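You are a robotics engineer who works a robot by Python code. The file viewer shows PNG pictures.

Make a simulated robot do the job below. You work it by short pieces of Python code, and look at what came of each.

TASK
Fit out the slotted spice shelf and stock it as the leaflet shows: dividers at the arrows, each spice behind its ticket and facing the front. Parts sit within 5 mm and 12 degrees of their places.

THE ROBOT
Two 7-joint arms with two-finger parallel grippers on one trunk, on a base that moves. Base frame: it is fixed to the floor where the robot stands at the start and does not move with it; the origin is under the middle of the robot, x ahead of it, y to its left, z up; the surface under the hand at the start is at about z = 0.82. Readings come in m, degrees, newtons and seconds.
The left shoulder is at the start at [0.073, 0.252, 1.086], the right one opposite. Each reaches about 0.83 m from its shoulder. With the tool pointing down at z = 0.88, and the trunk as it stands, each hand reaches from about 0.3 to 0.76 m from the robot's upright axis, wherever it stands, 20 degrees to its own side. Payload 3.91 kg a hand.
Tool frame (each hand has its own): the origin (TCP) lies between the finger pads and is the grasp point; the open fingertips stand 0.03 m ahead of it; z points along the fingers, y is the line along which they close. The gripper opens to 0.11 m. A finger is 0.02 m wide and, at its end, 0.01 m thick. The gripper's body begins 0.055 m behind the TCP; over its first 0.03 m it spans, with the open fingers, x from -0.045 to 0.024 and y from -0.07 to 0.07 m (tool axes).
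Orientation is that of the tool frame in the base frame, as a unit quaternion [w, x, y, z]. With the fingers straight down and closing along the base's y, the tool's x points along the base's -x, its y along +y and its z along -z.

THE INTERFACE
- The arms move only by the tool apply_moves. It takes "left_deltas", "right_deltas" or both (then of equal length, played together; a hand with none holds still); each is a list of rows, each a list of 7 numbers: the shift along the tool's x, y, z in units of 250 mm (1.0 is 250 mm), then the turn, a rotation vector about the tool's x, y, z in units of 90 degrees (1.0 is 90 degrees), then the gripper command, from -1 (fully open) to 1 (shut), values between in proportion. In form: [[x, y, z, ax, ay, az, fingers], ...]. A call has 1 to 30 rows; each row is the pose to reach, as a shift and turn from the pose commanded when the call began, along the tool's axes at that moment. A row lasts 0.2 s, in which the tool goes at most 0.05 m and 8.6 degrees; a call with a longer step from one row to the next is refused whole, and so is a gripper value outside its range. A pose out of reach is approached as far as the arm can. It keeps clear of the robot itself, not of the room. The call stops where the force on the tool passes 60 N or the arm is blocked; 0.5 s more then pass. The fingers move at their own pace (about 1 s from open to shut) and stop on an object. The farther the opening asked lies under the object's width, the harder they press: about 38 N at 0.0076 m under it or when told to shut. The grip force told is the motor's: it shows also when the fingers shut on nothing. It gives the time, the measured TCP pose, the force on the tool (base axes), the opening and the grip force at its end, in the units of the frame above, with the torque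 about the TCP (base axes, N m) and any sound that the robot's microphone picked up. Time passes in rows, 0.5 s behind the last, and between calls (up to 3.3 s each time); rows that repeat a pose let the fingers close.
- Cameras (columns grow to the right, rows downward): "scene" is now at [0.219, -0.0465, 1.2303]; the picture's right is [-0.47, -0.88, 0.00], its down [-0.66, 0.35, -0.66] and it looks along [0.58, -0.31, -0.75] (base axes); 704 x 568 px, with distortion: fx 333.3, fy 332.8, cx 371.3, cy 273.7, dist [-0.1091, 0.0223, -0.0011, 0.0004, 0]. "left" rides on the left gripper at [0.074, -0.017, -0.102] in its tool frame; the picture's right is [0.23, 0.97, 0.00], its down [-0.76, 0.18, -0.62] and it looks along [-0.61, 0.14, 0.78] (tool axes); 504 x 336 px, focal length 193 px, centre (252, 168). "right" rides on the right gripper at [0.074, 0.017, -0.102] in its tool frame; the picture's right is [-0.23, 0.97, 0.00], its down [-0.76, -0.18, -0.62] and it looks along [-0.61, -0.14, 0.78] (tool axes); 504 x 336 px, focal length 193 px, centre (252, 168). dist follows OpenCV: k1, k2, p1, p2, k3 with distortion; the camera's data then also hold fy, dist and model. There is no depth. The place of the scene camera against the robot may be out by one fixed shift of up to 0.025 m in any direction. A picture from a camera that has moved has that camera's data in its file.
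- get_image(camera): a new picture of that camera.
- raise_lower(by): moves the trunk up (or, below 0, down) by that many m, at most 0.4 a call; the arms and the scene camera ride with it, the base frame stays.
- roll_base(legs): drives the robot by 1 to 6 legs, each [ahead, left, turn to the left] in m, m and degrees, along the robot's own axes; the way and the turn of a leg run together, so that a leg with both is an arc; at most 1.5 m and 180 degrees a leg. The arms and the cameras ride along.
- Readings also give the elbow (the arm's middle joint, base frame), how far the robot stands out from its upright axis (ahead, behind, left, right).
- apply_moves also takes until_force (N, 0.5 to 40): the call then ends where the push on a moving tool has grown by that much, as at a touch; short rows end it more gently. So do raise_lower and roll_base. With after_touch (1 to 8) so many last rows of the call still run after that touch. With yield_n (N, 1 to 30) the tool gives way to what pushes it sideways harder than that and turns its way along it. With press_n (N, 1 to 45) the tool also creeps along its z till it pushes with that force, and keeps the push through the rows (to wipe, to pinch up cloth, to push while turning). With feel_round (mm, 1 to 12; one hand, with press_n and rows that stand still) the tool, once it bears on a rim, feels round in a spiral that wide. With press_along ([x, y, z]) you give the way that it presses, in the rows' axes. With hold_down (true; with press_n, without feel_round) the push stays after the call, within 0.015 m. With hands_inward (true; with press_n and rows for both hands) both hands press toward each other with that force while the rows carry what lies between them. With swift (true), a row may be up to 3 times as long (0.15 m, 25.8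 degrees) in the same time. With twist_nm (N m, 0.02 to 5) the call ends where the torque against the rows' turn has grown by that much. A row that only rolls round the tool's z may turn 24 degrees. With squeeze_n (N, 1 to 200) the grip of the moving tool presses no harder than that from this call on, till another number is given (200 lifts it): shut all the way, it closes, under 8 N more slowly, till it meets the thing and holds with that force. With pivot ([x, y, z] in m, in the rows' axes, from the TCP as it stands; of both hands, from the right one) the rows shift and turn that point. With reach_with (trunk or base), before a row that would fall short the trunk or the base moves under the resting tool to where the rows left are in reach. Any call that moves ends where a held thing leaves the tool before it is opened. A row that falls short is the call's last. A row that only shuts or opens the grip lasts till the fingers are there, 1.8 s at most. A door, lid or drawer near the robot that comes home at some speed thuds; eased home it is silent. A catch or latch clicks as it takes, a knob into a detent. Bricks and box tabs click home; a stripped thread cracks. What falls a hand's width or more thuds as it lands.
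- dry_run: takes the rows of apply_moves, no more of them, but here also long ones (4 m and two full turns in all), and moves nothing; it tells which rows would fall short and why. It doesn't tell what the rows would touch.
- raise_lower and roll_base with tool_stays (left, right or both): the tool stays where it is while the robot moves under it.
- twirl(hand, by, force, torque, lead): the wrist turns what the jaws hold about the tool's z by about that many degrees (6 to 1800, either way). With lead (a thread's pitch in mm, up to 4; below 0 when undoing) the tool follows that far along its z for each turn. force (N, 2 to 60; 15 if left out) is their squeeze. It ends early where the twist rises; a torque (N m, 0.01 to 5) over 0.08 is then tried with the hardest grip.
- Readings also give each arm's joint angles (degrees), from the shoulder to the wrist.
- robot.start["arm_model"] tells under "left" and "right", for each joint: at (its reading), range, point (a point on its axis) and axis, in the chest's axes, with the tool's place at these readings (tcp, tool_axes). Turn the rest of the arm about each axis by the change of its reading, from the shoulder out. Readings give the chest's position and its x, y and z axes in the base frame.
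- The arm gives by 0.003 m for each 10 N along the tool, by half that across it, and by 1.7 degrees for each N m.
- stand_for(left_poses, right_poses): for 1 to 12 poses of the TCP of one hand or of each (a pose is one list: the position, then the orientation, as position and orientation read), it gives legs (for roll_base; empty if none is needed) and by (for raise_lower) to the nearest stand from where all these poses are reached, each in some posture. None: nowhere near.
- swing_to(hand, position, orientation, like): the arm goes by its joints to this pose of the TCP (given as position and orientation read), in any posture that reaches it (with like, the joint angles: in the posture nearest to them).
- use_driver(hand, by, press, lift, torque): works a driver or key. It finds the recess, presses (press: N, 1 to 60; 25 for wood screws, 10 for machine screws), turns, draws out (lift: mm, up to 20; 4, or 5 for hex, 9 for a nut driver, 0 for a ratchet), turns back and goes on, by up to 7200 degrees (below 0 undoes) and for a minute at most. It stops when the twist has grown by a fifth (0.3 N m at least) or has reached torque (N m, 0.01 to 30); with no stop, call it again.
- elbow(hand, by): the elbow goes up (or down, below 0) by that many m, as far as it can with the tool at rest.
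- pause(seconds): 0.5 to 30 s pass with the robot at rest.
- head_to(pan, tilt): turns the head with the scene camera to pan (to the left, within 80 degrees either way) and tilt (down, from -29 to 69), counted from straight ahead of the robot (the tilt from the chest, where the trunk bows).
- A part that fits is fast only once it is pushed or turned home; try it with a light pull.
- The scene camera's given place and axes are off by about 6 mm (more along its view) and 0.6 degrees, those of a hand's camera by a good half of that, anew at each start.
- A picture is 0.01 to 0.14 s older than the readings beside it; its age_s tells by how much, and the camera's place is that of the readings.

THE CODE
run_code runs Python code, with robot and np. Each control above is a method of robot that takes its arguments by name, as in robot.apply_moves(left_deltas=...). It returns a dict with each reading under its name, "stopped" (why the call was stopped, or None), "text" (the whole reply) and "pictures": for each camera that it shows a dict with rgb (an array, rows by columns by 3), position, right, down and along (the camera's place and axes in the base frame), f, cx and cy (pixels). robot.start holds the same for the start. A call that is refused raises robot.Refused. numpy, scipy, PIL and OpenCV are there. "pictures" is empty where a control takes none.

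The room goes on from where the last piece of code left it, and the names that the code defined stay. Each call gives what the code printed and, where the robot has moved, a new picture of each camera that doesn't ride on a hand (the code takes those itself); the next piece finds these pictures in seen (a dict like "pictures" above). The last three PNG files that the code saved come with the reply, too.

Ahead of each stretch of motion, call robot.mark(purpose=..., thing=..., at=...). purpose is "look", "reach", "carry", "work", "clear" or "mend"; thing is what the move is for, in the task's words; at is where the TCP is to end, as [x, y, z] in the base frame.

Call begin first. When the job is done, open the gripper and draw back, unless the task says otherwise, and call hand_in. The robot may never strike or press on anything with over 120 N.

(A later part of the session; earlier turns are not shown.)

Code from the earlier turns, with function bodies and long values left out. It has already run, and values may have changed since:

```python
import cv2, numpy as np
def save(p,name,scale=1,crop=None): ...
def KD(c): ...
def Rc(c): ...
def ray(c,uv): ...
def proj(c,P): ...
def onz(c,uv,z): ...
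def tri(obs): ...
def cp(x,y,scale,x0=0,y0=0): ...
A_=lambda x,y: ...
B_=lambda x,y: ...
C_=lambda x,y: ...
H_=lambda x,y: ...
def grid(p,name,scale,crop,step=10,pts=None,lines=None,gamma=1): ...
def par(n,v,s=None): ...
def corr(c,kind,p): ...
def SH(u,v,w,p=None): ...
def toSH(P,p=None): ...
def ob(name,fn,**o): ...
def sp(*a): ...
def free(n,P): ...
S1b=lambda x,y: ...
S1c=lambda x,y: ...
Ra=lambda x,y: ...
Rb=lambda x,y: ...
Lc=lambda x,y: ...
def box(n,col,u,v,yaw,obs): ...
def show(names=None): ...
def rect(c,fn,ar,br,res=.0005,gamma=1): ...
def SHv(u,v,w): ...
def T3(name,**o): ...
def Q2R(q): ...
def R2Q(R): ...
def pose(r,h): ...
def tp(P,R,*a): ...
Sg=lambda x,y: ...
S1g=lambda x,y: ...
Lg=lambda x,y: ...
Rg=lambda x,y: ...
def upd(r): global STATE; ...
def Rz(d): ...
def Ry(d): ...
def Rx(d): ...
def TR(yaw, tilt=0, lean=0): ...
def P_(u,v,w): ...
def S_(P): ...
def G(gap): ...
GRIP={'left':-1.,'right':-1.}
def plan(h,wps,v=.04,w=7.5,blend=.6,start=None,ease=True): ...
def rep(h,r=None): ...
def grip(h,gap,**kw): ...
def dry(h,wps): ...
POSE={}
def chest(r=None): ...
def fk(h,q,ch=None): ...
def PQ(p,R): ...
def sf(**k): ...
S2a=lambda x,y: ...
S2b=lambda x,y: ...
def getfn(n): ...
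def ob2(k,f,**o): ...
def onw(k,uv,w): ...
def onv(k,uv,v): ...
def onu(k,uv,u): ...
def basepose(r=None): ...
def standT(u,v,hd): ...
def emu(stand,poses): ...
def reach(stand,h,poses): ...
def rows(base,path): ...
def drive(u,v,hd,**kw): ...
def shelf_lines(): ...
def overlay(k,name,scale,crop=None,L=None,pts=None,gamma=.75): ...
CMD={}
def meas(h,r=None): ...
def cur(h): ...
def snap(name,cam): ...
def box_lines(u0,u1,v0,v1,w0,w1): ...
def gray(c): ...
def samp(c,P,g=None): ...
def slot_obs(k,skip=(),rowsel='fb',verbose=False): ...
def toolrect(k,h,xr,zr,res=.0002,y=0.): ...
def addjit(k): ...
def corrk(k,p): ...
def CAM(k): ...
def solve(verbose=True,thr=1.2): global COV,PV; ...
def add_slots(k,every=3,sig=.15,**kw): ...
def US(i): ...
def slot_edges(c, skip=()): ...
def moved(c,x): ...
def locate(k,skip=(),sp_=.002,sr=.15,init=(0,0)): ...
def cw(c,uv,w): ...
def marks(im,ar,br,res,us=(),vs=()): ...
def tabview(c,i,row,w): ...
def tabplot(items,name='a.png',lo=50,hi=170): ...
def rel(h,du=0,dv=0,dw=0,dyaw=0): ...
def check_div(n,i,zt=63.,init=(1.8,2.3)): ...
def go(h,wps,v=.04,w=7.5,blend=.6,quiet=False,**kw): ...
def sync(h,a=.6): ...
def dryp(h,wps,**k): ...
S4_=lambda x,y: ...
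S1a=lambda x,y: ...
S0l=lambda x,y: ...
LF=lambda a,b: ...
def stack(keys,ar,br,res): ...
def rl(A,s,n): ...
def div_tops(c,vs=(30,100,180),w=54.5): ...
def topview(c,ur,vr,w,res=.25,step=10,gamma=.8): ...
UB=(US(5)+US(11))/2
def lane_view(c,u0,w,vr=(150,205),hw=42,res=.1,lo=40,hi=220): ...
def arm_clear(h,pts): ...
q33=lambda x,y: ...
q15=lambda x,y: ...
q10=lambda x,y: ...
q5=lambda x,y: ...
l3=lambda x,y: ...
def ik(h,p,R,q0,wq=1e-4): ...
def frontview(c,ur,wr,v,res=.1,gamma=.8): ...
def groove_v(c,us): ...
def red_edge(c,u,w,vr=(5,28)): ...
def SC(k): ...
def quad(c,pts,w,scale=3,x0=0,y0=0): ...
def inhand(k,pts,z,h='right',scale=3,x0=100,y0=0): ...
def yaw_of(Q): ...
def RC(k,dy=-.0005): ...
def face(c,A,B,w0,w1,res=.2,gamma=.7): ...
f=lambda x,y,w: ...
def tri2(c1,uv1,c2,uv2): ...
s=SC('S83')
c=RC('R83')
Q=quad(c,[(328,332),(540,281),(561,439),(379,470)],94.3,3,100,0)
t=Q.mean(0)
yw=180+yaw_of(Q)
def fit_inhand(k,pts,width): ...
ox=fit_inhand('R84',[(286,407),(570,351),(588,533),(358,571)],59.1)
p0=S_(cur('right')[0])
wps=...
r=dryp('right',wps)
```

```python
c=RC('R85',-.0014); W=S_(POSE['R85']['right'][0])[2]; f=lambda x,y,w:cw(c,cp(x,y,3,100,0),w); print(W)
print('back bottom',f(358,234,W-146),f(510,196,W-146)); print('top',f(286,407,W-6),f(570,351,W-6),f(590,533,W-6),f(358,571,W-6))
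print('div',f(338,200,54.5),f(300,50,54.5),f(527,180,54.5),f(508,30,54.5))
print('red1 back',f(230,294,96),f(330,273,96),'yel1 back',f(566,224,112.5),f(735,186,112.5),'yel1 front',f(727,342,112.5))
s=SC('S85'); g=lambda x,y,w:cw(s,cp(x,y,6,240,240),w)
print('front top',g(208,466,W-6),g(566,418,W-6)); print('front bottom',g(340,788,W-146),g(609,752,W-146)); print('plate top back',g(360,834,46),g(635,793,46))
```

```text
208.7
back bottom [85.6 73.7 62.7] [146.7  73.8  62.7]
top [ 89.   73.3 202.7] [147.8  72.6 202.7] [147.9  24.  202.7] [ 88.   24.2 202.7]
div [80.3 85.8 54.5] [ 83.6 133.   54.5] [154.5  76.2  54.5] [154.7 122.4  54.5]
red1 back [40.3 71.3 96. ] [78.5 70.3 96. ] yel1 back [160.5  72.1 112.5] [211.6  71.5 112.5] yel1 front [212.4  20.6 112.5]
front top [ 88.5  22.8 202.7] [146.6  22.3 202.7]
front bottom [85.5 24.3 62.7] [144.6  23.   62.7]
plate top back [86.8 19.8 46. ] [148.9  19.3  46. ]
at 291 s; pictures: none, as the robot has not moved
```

```python
r=go('right',[(*rel('right',1.6,0,-6),None,.004),(*rel('right',1.6,-.5,-28),None,.005),(*rel('right',1.6,-1.8,-52),None,.005),(*rel('right',1.6,-1.8,-68),None,.003)],until_force=3.5)
snap('R86','right'); snap('S86','scene')
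grid(CAM('R86'),'a.png',3,(100,0,400,240))
grid(CAM('S86'),'b.png',6,(240,240,400,410))
```

```text
ended short by [0.5 1.  7.9]
right t 294.9 uvw [120.4  44.6 150.4] yaw/x/y [179.81   0.09   0.13] gap 0.0591 grip 17.2 F [ 0.7 -0.1 -1.5] T [0.01 0.01 0.  ] q [129.8, 9.5, -108.0, 110.3, -75.3, 70.2, 92.9] stopped stopped in row 16 (right hand): the force on the tool changed by as much as was asked; the commanded pose now lies on the row's line, as far along as the tool got
    ["right joints allow a turn about the tool's z of: [90.0, -260.0]", "stopped in row 16 (right hand): the force on the tool changed by as much as was asked; the commanded pose now lies on the row's line, as far along as the tool got"]
   fk [119.9  43.2 149.4] cmd [119.7  42.9 149.9]
at 295 s; pictures: scene, a.png, b.png
```

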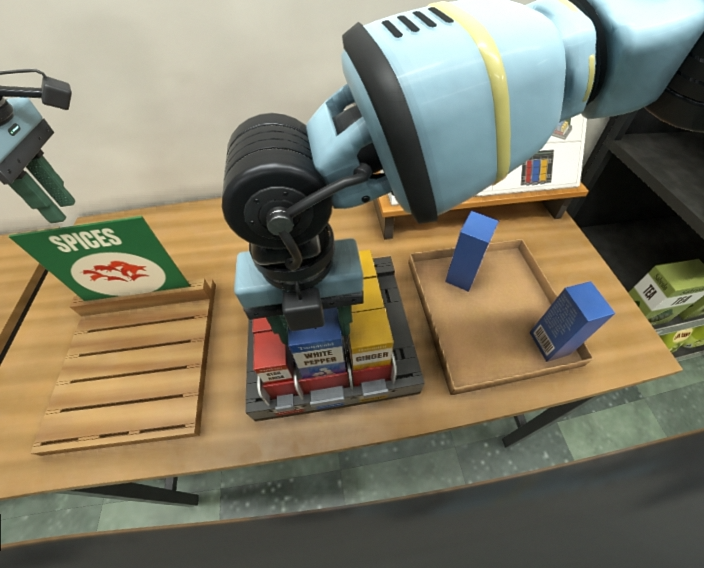

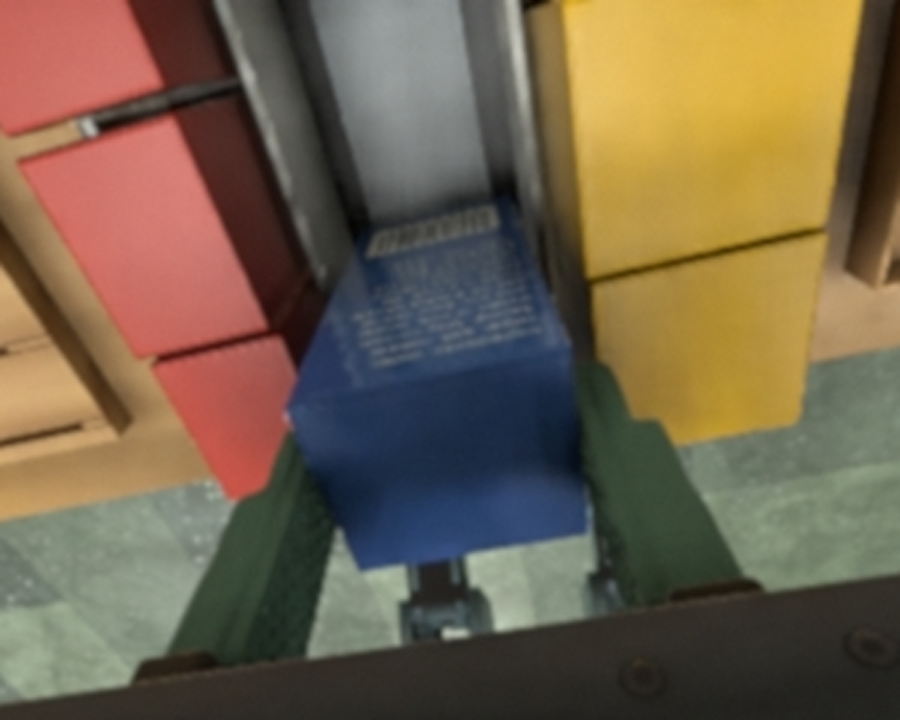

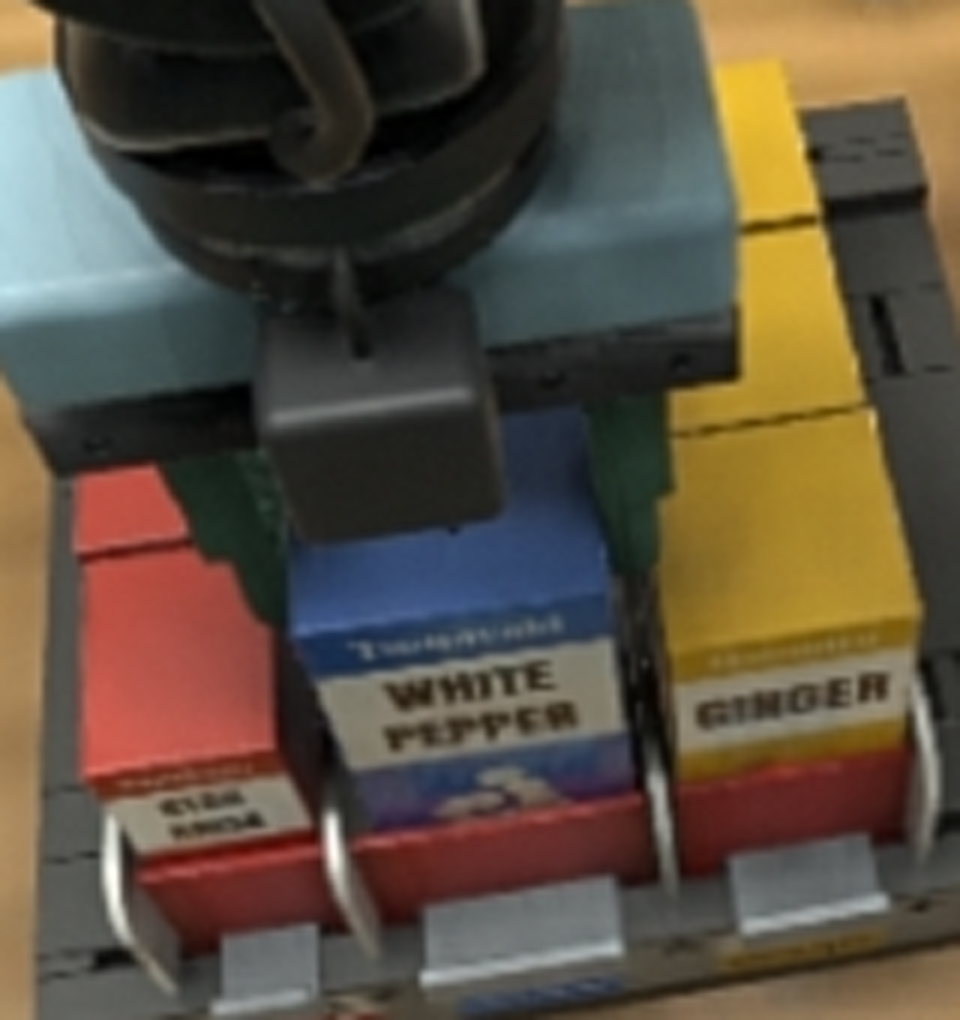

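```python
p0=S_(cur('right')[0])
w1=[(P_(p0[0],p0[1],186),TR(180),72,.025)]
w2=[(P_(200,43,194),TR(198),73,.048),(P_(480,40,175),TR(268),74,.048),(P_(508.5,38.5,150),TR(274.4),74,.025)]
r=dryp('right',w1+w2+[(P_(508.5,38.5,100.5),TR(274.4),74,.025)]); print(r['text'][:400])
def release(h,gap,dw=-.8):
    p,R=cur(h); q=p+np.array([0,0,dw/1000]); rws=rows((p,R),[(q,R,GRIP[h]),(q,R,G(gap))])
    r=upd(robot.apply_moves(**{h+'_deltas':rws})); CMD[h]=(q,R); GRIP[h]=G(gap); rep(h)
if 'every row' in r['text']:
    robot.mark(purpose='clear',thing='first blue spice box (white pepper)',at=list(P_(p0[0],p0[1],186)))
    release('right',70)
    go('right',w1,quiet=True)
    robot.mark(purpose='reach',thing='second blue spice box',at=list(P_(508.5,38.5,100.5)))
    go('right',w2,w=8.3)
    snap('R87','right'); snap('S87','scene')
    grid(CAM('R87'),'a.png',3,(100,0,400,240))
    grid(CAM('S87'),'b.png',6,(230,240,430,420))
```

```text
18 rows: every row is in reach
every row is in reach
right t 295.6 uvw [120.7  44.8 149.8] yaw/x/y [179.7    0.09   0.13] gap 0.0698 grip 0.0 F [-0.6 -0.8  0.7] T [-0.    0.01  0.  ] q [129.7, 9.5, -108.1, 110.2, -75.5, 70.1, 92.9] stopped None
    ["right joints allow a turn about the tool's z of: [90.0, -260.0]"]
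right t 300.1 uvw [507.7  39.5 149.9] yaw/x/y [-85.71   0.07   0.09] gap 0.0737 grip 0.1 F [ 0.4  0.1 -0.7] T [-0.02  0.03  0.02] q [126.0, 78.0, -107.7, 124.0, -87.6, 87.0, -51.4] stopped None
    ["right joints allow a turn about the tool's z of: [220.0, -120.0]"]
   fk [507.4  39.9 150.4] cmd [508.5  38.5 150. ]
at 300 s; pictures: scene, a.png, b.png
```

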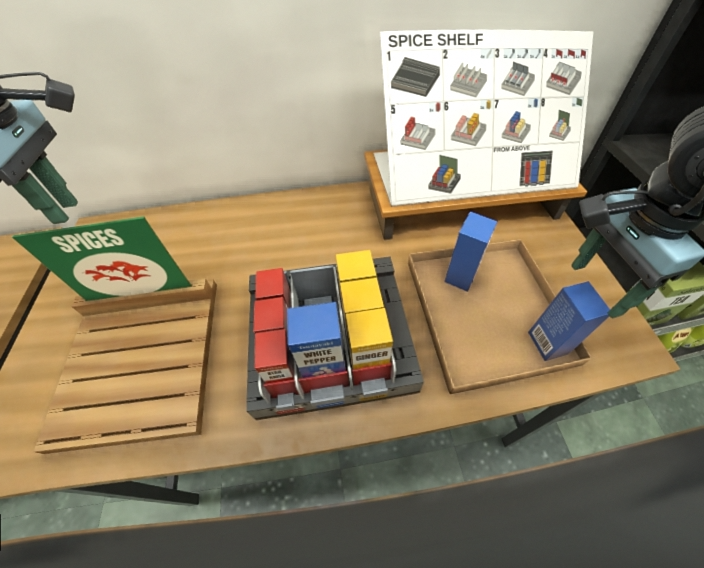

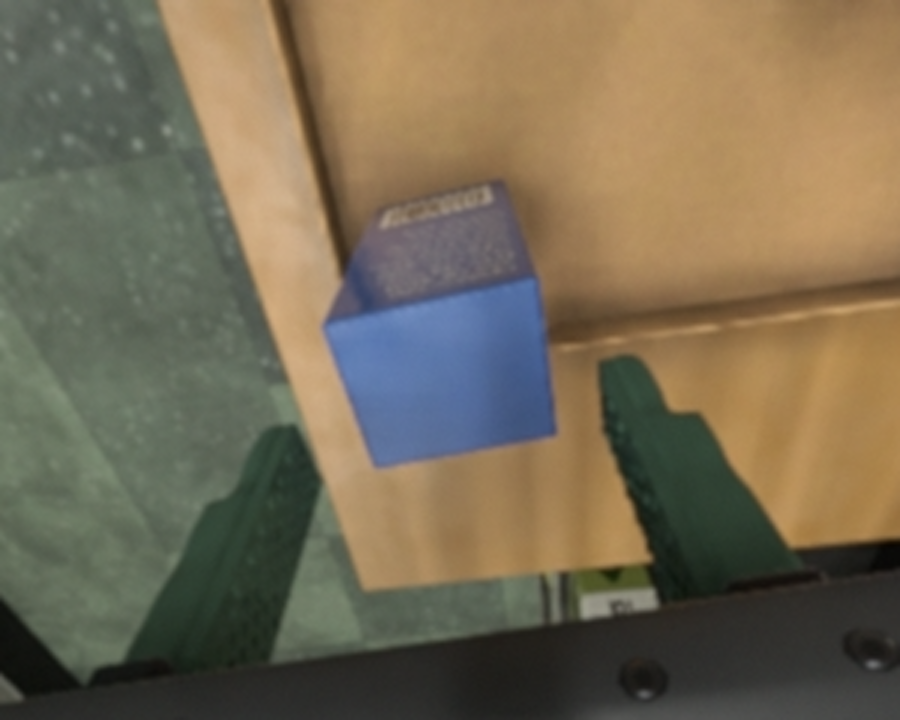

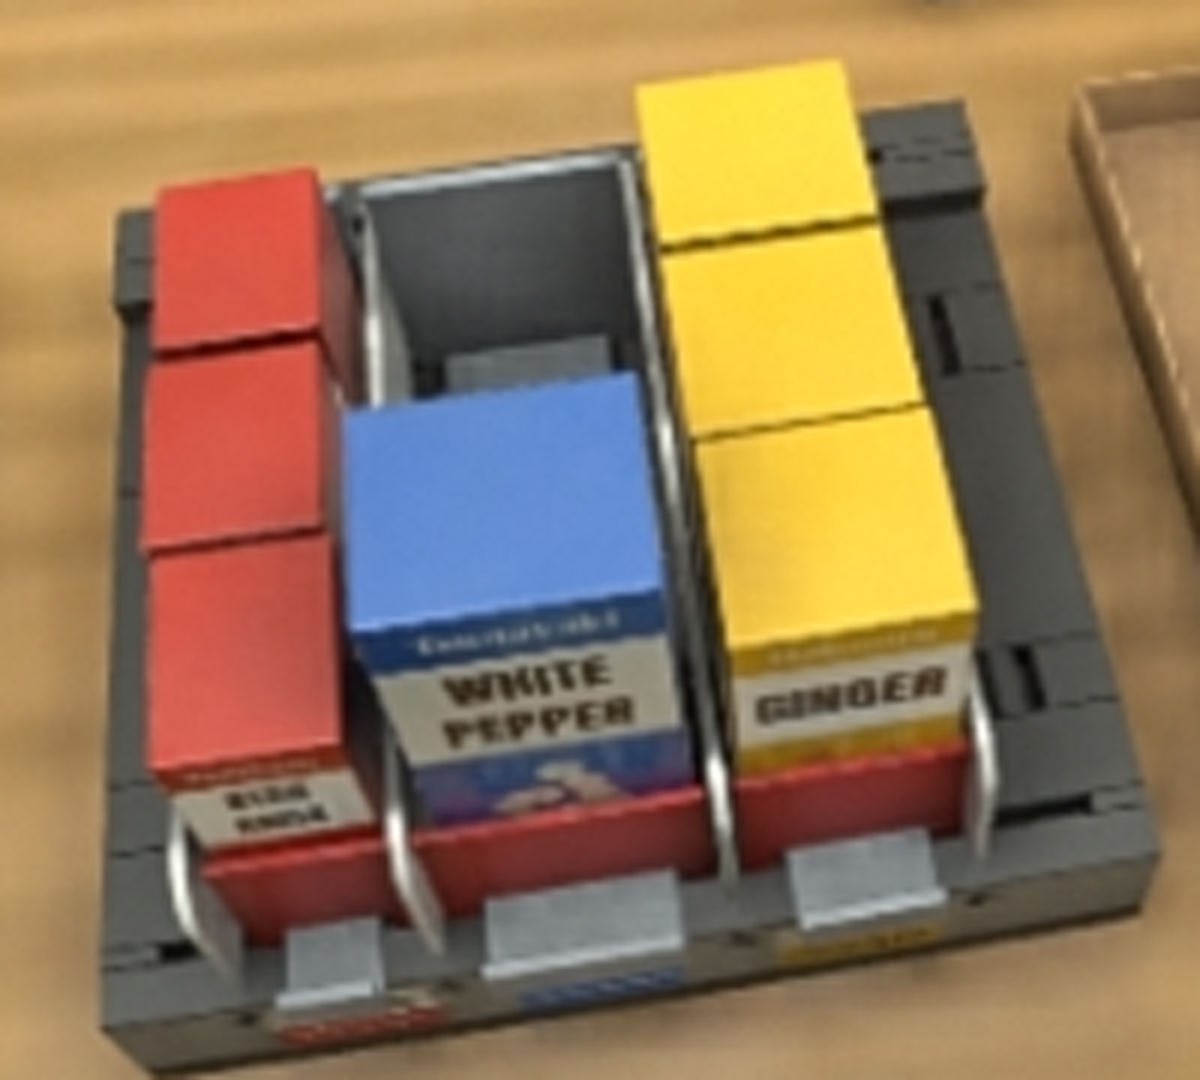

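```python
s=SC('S87'); quad(s,[(344,411),(635,371),(661,589),(354,632)],142.8,6,230,240)
c=RC('R87'); Q=quad(c,[(324,325),(536,275),(556,434),(376,467)],94.3,3,100,0); t=Q.mean(0); yw=270+yaw_of(Q); print(yw)
assert abs(t[0]-508.5)<6 and abs(t[1]-38.5)<6 and abs(yw-274.4)<4
go('right',[(P_(t[0]+1,t[1]-.3,100.5),TR(yw),73,.02)])
grip('right',49,squeeze_n=20)
snap('R88','right'); grid(CAM('R88'),'a.png',3,(100,0,400,240))
```

```text
centre [119.1  45.8] sides [59.0, 49.8, 57.9, 49.5] ang [-0.2, -90.9, 179.5, 90.3]
centre [507.6  36. ] sides [59.1, 49.7, 59.2, 48.9] ang [94.9, 4.0, -85.8, -176.0]
274.28470259916827
right t 301.3 uvw [507.7  35.4 100.5] yaw/x/y [-85.78   0.07   0.09] gap 0.0737 grip 0.1 F [-0.1  0.2  0.2] T [-0.03  0.02  0.01] q [119.6, 77.9, -110.2, 124.3, -93.6, 80.5, -50.4] stopped None
    ["right joints allow a turn about the tool's z of: [220.0, -120.0]"]
   fk [506.3  35.8 100.4] cmd [508.6  35.7 100.5]
right t 302.4 uvw [507.8  35.5 100.8] yaw/x/y [-85.78   0.14   0.18] gap 0.0593 grip 17.4 F [ 0.2 -0.3 -0.4] T [ 0.01 -0.01 -0.02] q [119.6, 78.0, -110.2, 124.3, -93.6, 80.5, -50.4] stopped None
    ["right joints allow a turn about the tool's z of: [220.0, -120.0]"]
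at 302 s; pictures: scene, a.png
```

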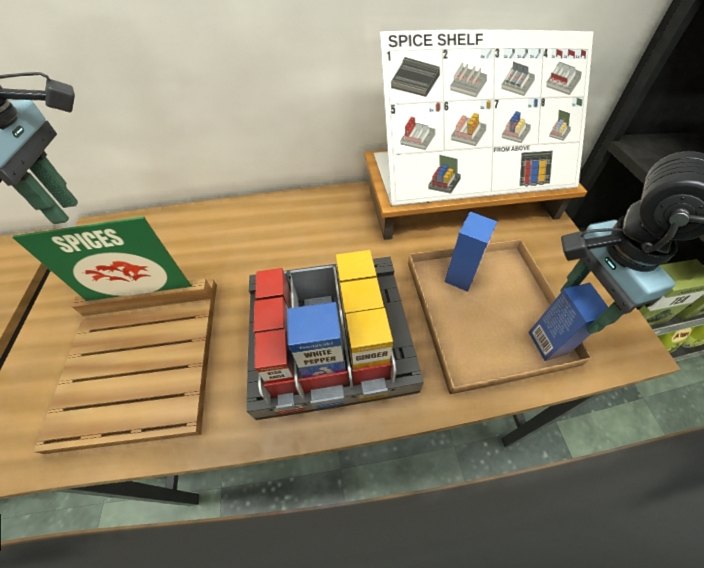

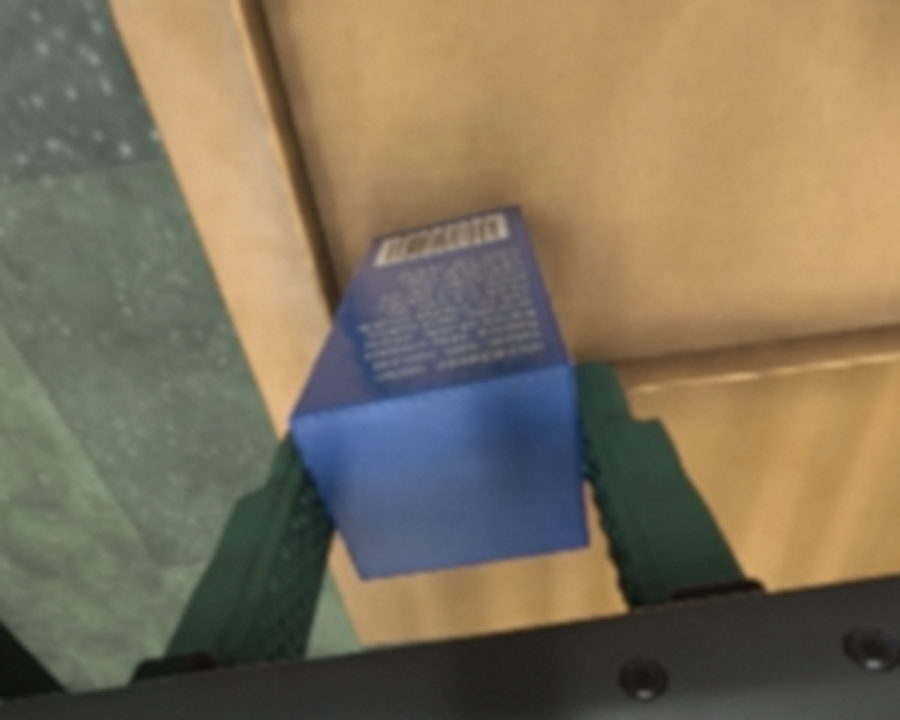

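```python
ox=fit_inhand('R88',[(290,420),(572,363),(589,546),(362,581)],59.2)
p0=S_(cur('right')[0])
wps=[(P_(p0[0],p0[1],112),TR(274.3),None,.012),(P_(p0[0]-6,p0[1]+5,195),TR(266),None,.045),(P_(400,85,276),TR(236),None,.048),(P_(215,114,279),TR(183),None,.048),(P_(UB+6,112-ox,278),TR(180),None,.04),(P_(UB,107-ox,255),TR(180),None,.025),(P_(UB,102.5-ox,210),TR(180),None,.022)]
r=dryp('right',wps); print(r['text'][:300])
if 'every row' in r['text']:
    robot.mark(purpose='carry',thing='second blue spice box',at=list(P_(UB,97.5-ox,149)))
    go('right',wps,w=8.3)
    snap('R89','right'); snap('S89','scene')
    grid(CAM('R89'),'a.png',3,(100,0,400,240))
    grid(CAM('S89'),'b.png',6,(240,220,400,390))
```

```text
z 5.2 [[18.5, -28.1], [18.5, 31.1], [-31.6, 30.5], [-31.1, -28.7]] ox -1.4
21 rows: every row is in reach
every row is in reach
right t 306.9 uvw [118.4 106.3 209.8] yaw/x/y [179.93  -0.25   0.08] gap 0.059 grip 18.1 F [-0.5 -0.2 -1. ] T [-0.    0.03  0.01] q [136.4, 8.7, -108.4, 96.8, -64.7, 74.1, 78.1] stopped None
    ["right joints allow a turn about the tool's z of: [110.0, -250.0]"]
   fk [120.1 105.2 210.2] cmd [118.1 103.9 210. ]
at 307 s; pictures: scene, a.png, b.png
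```

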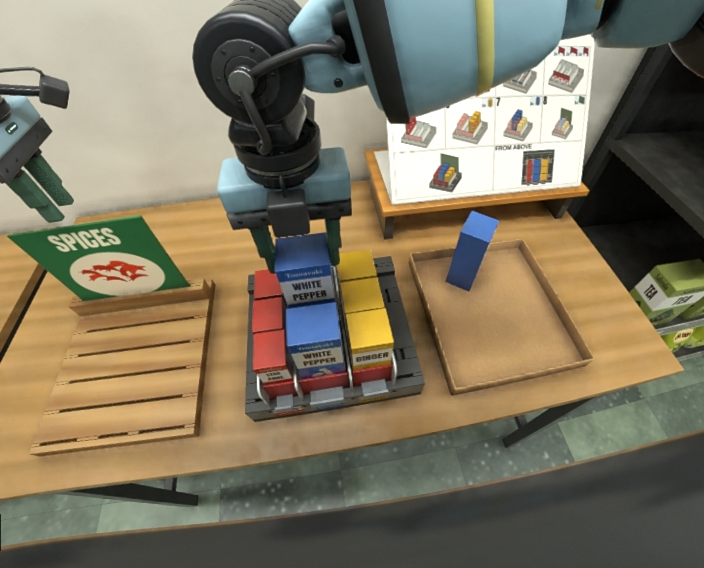

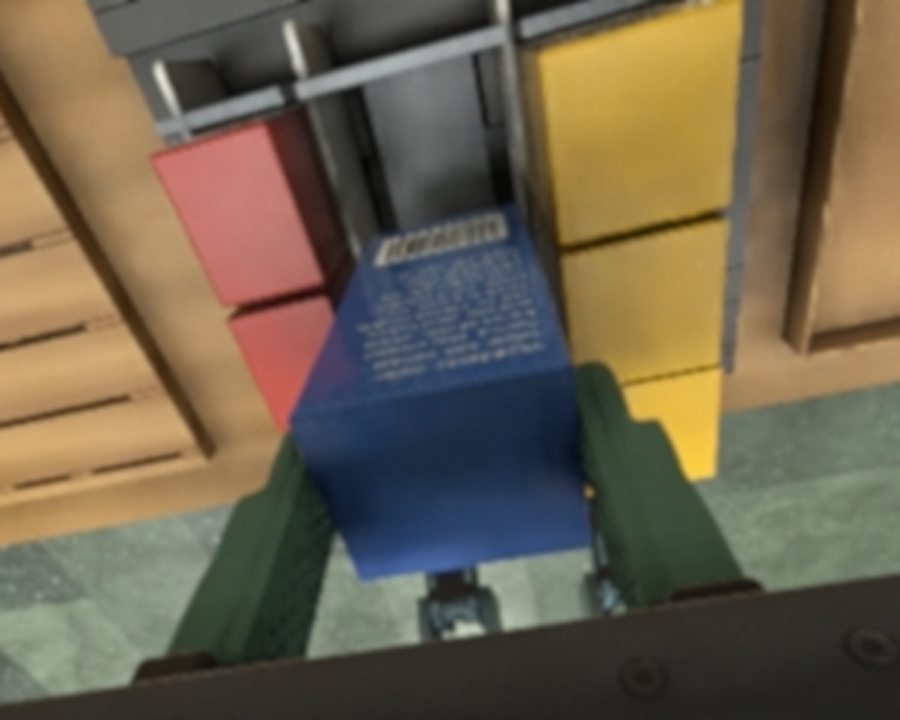

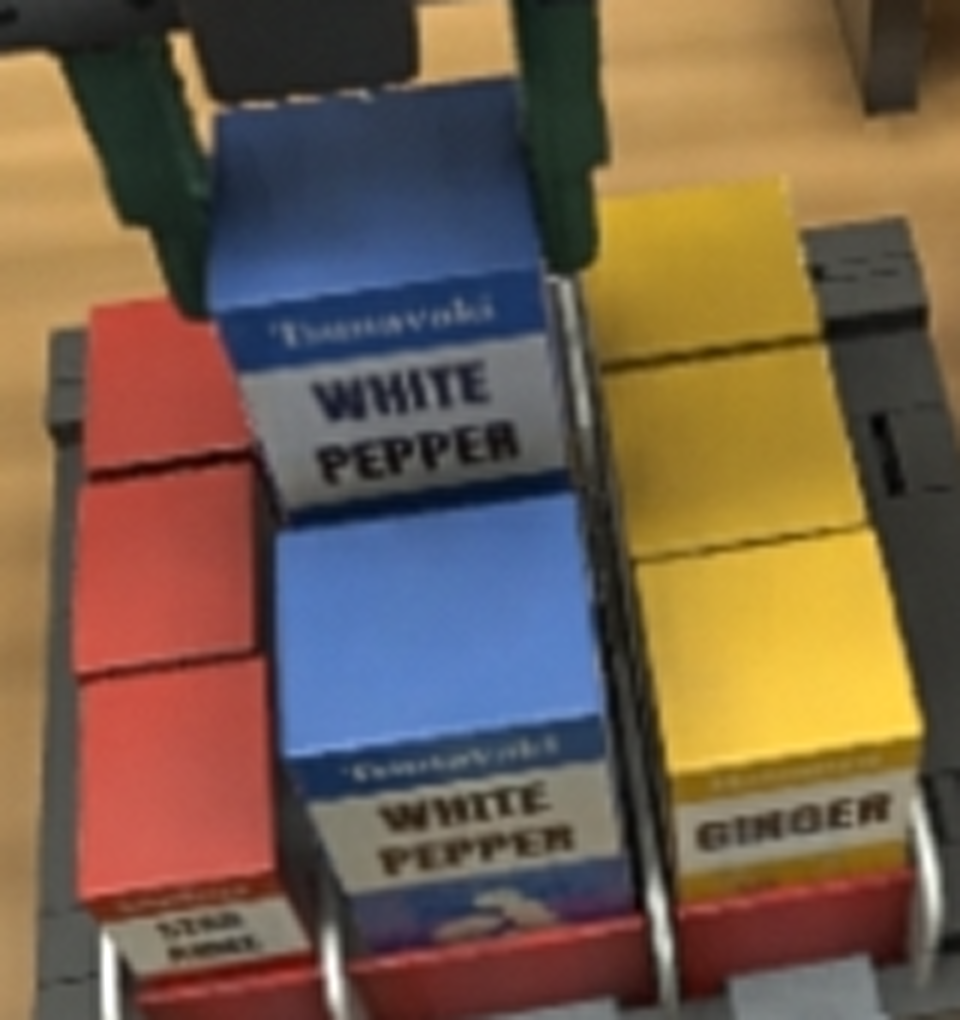

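```python
c=RC('R89',-.0014); W=S_(POSE['R89']['right'][0])[2]; f=lambda x,y,w:cw(c,cp(x,y,3,100,0),w); print(W)
print('back bottom',f(368,238,W-146),f(518,204,W-146)); print('top',f(290,420,W-6),f(572,363,W-6),f(592,546,W-6),f(362,581,W-6))
print('div',f(352,240,54.5),f(298,65,54.5),f(516,160,54.5),f(503,15,54.5)); print('tray plate',f(300,100,78),f(500,43,78))
print('red2 back',f(230,320,96),f(325,297,96),'yel2 back',f(563,257,112.5),f(725,219,112.5))
s=SC('S89'); g=lambda x,y,w:cw(s,cp(x,y,6,240,220),w)
quad(s,[(217,115),(514,79),(538,264),(211,311)],W-6,6,240,220); print('front top',g(211,311,W-6),g(538,264,W-6)); print('box1 back',g(277,535,142.8),g(572,492,142.8))
```

```text
210.0
back bottom [ 90.1 129.9  64. ] [150.2 128.9  64. ]
top [ 90.2 128.8 204. ] [149.3 128.7 204. ] [149.4  78.7 204. ] [ 89.5  79.3 204. ]
div [ 81.6 128.6  54.5] [ 82.  187.6  54.5] [152.3 142.2  54.5] [154.7 185.1  54.5]
tray plate [ 84.3 178.3  78. ] [151.1 178.4  78. ]
red2 back [ 36.5 120.4  96. ] [ 74.6 120.7  96. ] yel2 back [159.7 120.7 112.5] [210.5 121.  112.5]
centre [119.2 102.7] sides [56.9, 47.1, 58.0, 48.2] ang [-0.3, -90.0, -179.2, 88.7]
front top [ 89.9  78.5 204. ] [147.9  79.3 204. ]
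box1 back [ 89.4  70.3 142.8] [148.2  70.6 142.8]
at 307 s; pictures: none, as the robot has not moved
```

```python
r=go('right',[(*rel('right',-.7,-1,-6),None,.004),(*rel('right',-.7,-3.5,-28),None,.005),(*rel('right',-.7,-5.4,-50),None,.005),(*rel('right',-.7,-5.4,-68),None,.003)],until_force=3.5)
snap('R90','right'); snap('S90','scene')
grid(CAM('R90'),'a.png',3,(100,0,400,240))
grid(CAM('S90'),'b.png',6,(240,220,400,390))
```

```text
ended short by [0.6 0.4 8. ]
right t 310.7 uvw [117.8  99.  150. ] yaw/x/y [179.93  -0.25   0.08] gap 0.059 grip 18.2 F [ 0.3 -0.4 -0.4] T [0.03 0.02 0.01] q [131.6, 7.3, -112.4, 99.2, -70.4, 68.4, 81.6] stopped stopped in row 17 (right hand): the force on the tool changed by as much as was asked; the commanded pose now lies on the row's line, as far along as the tool got
    ["right joints allow a turn about the tool's z of: [110.0, -250.0]", "stopped in row 17 (right hand): the force on the tool changed by as much as was asked; the commanded pose now lies on the row's line, as far along as the tool got"]
   fk [118.2  98.8 150. ] cmd [117.4  98.5 150. ]
at 311 s; pictures: scene, a.png, b.png
```

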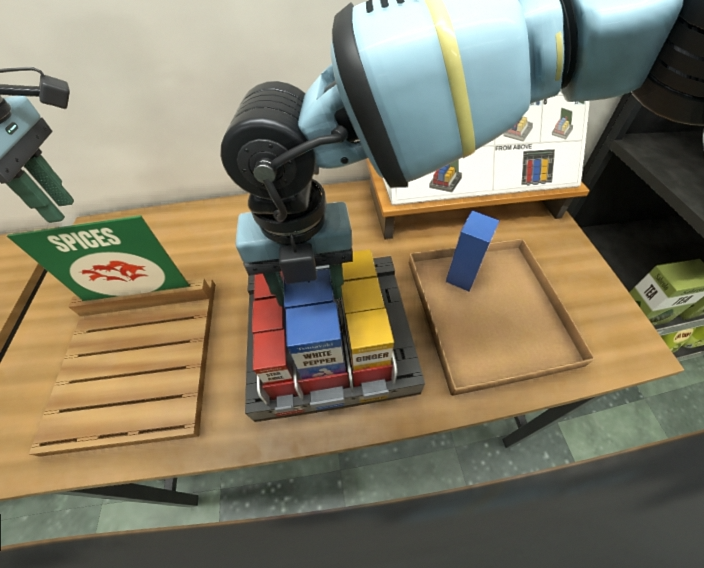

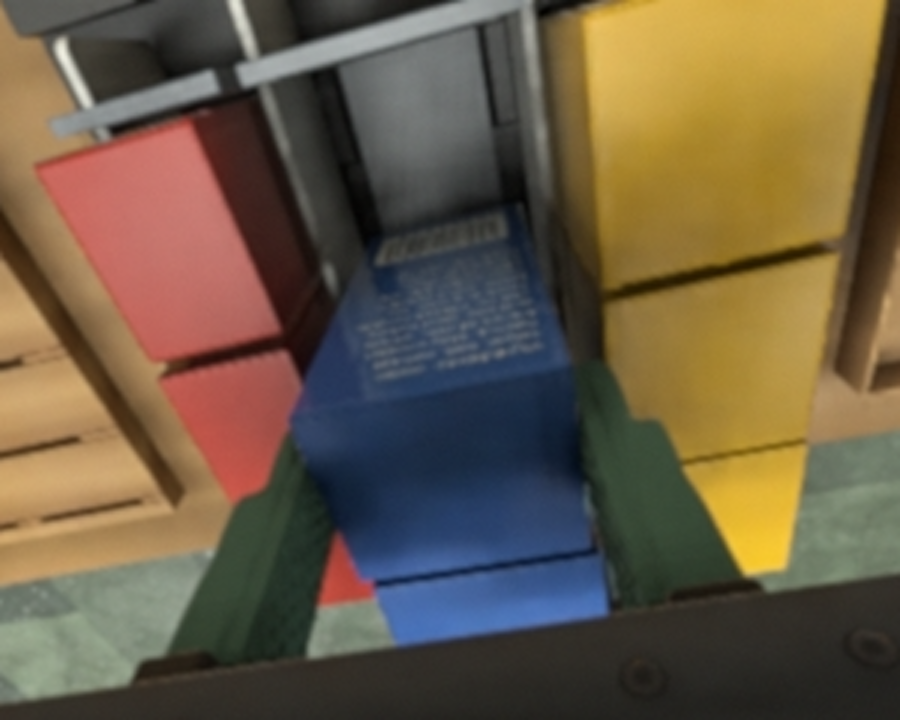

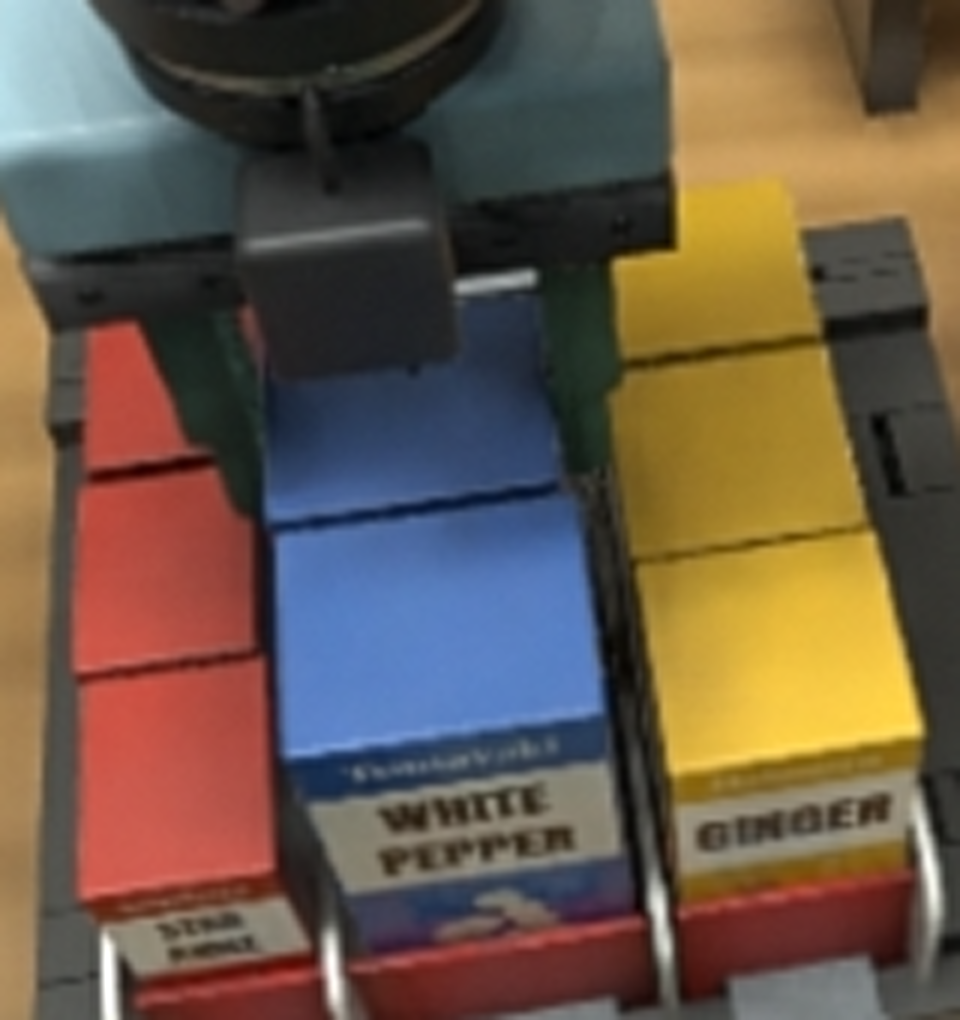

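```python
p0=S_(cur('right')[0])
w1=[(P_(p0[0],p0[1],186),TR(180),72,.025)]
w2=[(P_(200,130,194),TR(195),73,.048),(P_(380,200,175),TR(227),74,.048),(P_(403,210.5,150),TR(230),74,.025)]
r=dryp('right',w1+w2+[(P_(403,210.5,100.5),TR(230),74,.025)]); print(r['text'][:400])
if 'every row' in r['text']:
    robot.mark(purpose='clear',thing='second blue spice box',at=list(P_(p0[0],p0[1],186)))
    release('right',70,-.5)
    go('right',w1,quiet=True)
    robot.mark(purpose='reach',thing='third blue spice box',at=list(P_(403,210.5,100.5)))
    go('right',w2,w=8.3)
    snap('R91','right'); snap('S91','scene')
    grid(CAM('R91'),'a.png',3,(100,0,400,240))
    grid(CAM('S91'),'b.png',6,(230,240,430,420))
```

```text
13 rows: every row is in reach
every row is in reach
right t 311.4 uvw [119.5  99.1 147.9] yaw/x/y [179.93  -0.02   0.11] gap 0.0696 grip 0.0 F [-0.5 -0.1  0.7] T [-0.01  0.01  0.02] q [131.5, 7.3, -112.5, 99.2, -70.5, 68.4, 81.6] stopped None
    ["right joints allow a turn about the tool's z of: [110.0, -250.0]"]
right t 314.9 uvw [404.2 209.2 148.5] yaw/x/y [-130.11   -0.05    0.25] gap 0.073 grip 0.1 F [-0.5 -0.9  0.2] T [-0.   -0.05  0.01] q [126.2, 41.8, -113.5, 89.8, -77.3, 77.9, -8.1] stopped None
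    ["right joints allow a turn about the tool's z of: [190.0, -160.0]"]
   fk [404.5 209.5 149.5] cmd [403.  210.5 150. ]
at 315 s; pictures: scene, a.png, b.png
```

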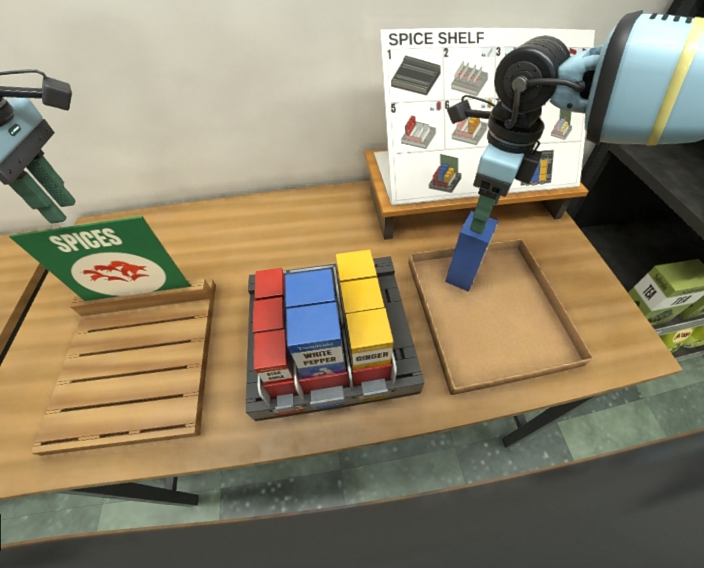

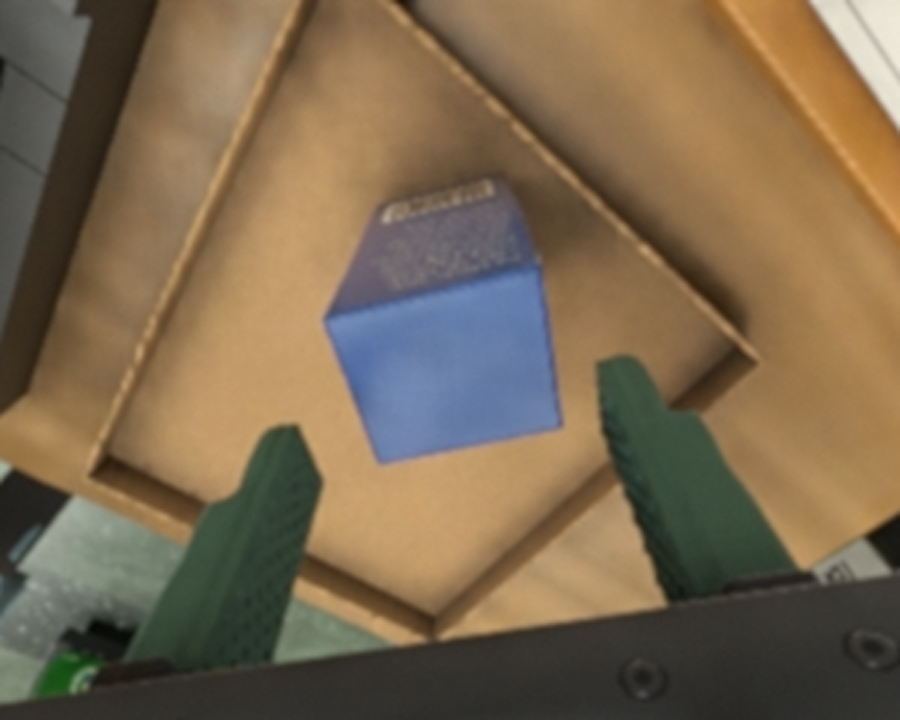

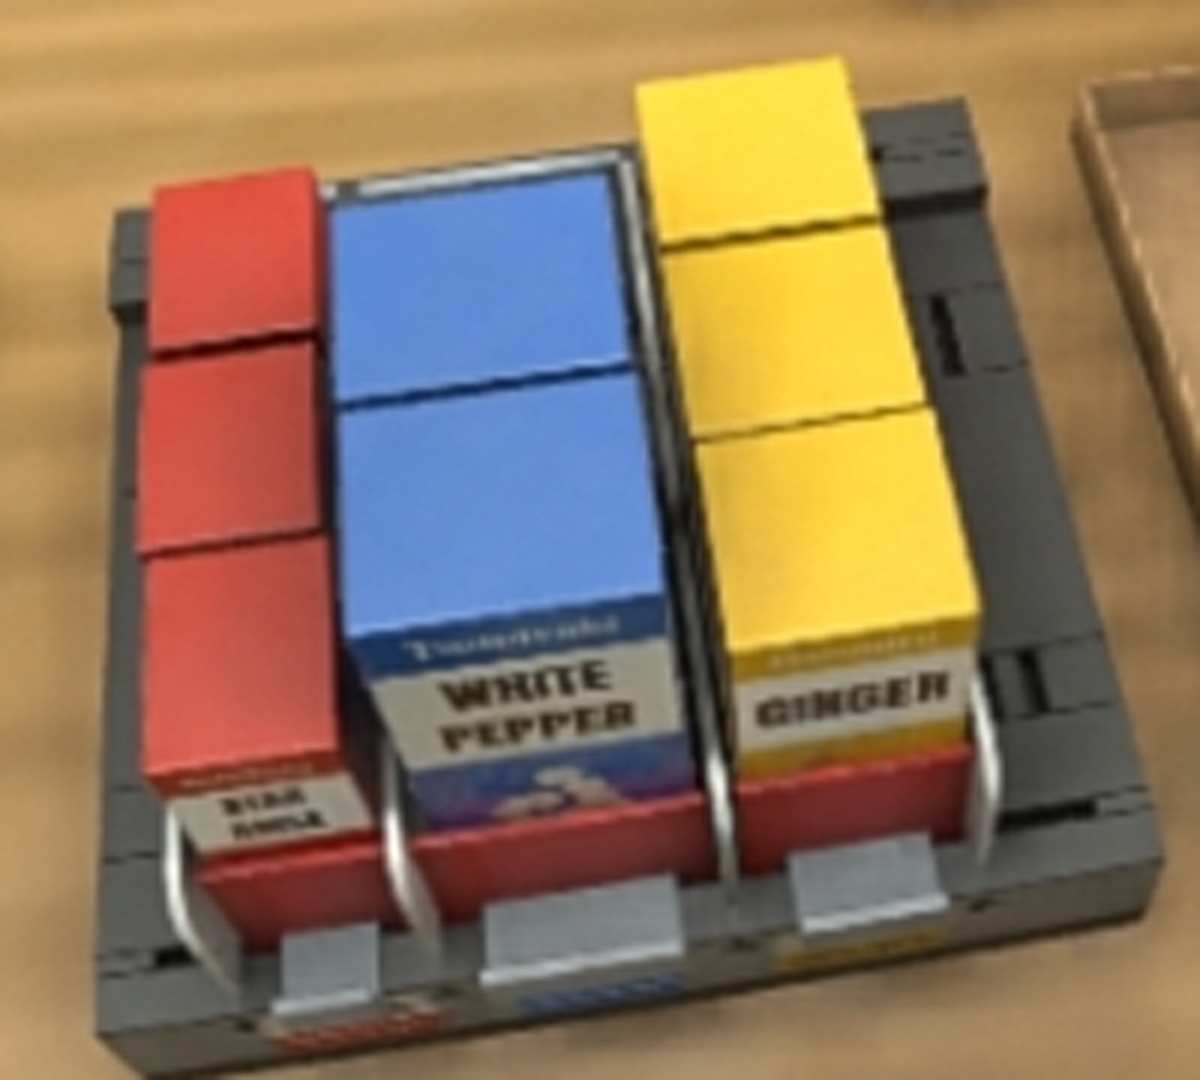

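```python
s=SC('S91'); quad(s,[(332,210),(605,173),(630,362),(338,402)],142.8,6,230,240)
c=RC('R91'); Q=quad(c,[(326,318),(540,262),(563,427),(381,465)],94.3,3,100,0); t=Q.mean(0); yw=180+yaw_of(Q)%90; print(yw)
assert abs(t[0]-403)<6 and abs(t[1]-210.5)<6 and abs(yw-230)<4
go('right',[(P_(t[0]-.3,t[1],101),TR(yw),73,.02)])
grip('right',49,squeeze_n=20)
snap('R92','right'); grid(CAM('R92'),'a.png',3,(100,0,400,240))
```

```text
centre [118.5  98. ] sides [59.0, 49.8, 58.8, 49.4] ang [0.1, -90.1, 179.7, 90.1]
centre [402.8 211.4] sides [59.4, 50.7, 59.7, 50.1] ang [51.7, -39.4, -128.9, 140.2]
230.89909932512097
right t 316.0 uvw [404.1 210.6  99.2] yaw/x/y [-129.39    0.06    0.22] gap 0.073 grip 0.0 F [-0.2 -0.2 -0.7] T [-0.   -0.02  0.02] q [121.0, 41.1, -114.5, 88.8, -80.6, 73.2, -8.5] stopped None
    ["right joints allow a turn about the tool's z of: [190.0, -160.0]"]
   fk [404.4 211.6  99.8] cmd [402.5 211.4 101. ]
right t 317.0 uvw [404.  210.5  99.3] yaw/x/y [-129.39    0.06    0.22] gap 0.0589 grip 18.4 F [ 0.9  0.3 -0.2] T [ 0.06 -0.05 -0.01] q [121.0, 41.1, -114.5, 88.9, -80.7, 73.2, -8.4] stopped None
    ["right joints allow a turn about the tool's z of: [190.0, -160.0]"]
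at 317 s; pictures: scene, a.png
```

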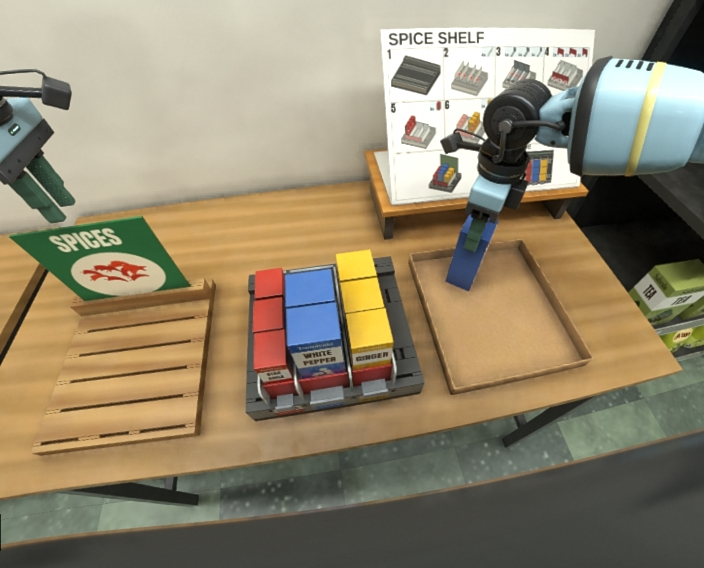

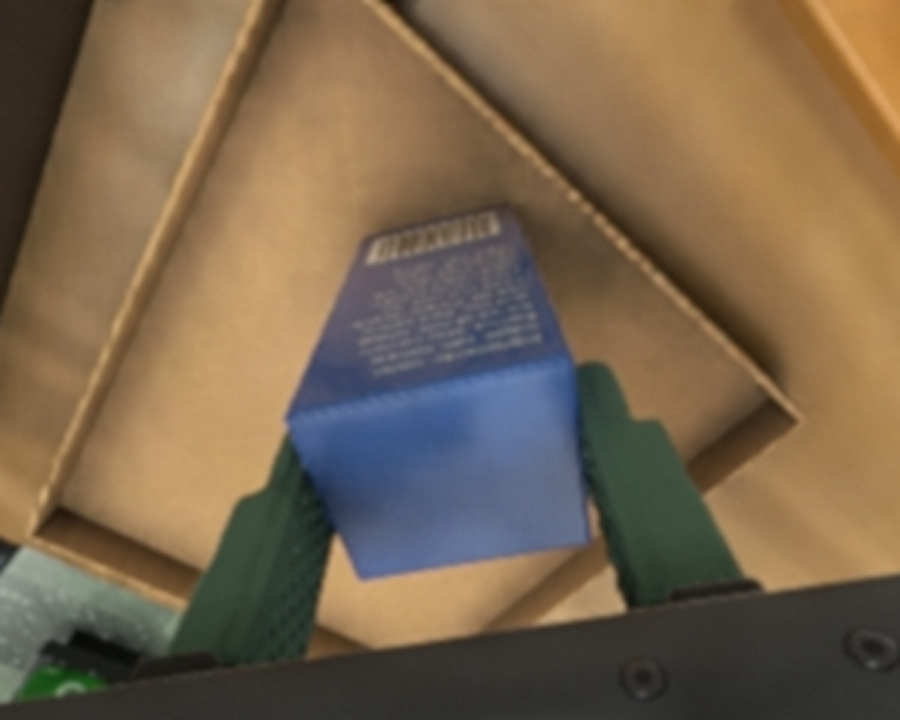

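```python
ox=fit_inhand('R92',[(286,419),(572,356),(590,543),(361,580)],59.1)
p0=S_(cur('right')[0])
wps=[(P_(p0[0],p0[1],112),TR(230.8),None,.012),(P_(p0[0]-6,p0[1]-2,205),TR(222),None,.045),(P_(320,195,276),TR(202),None,.048),(P_(200,172,279),TR(181),None,.048),(P_(UB+6,166-ox,278),TR(180),None,.04),(P_(UB,159-ox,257),TR(180),None,.025),(P_(UB,154-ox,233),TR(180),None,.018)]
r=dryp('right',wps); print(r['text'][:300])
if 'every row' in r['text']:
    robot.mark(purpose='carry',thing='third blue spice box',at=list(P_(UB,150-ox,148)))
    go('right',wps,w=8.3)
    snap('R93','right'); snap('S93','scene')
    grid(CAM('R93'),'a.png',3,(100,0,400,240))
    grid(CAM('S93'),'b.png',6,(230,170,390,340))
```

```text
z 4.2 [[19.3, -29.1], [20.3, 30.2], [-29.6, 29.9], [-29.6, -29.0]] ox 0.1
14 rows: every row is in reach
every row is in reach
right t 320.3 uvw [120.2 154.7 231.5] yaw/x/y [-179.83    0.06    0.36] gap 0.0589 grip 18.2 F [-0.1  0.1 -2.6] T [ 0.02  0.03 -0.01] q [137.8, 5.9, -109.7, 84.2, -60.7, 78.0, 68.1] stopped None
    ["right joints allow a turn about the tool's z of: [120.0, -240.0]"]
   fk [119.5 156.3 231. ] cmd [118.1 153.9 233. ]
at 320 s; pictures: scene, a.png, b.png
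```

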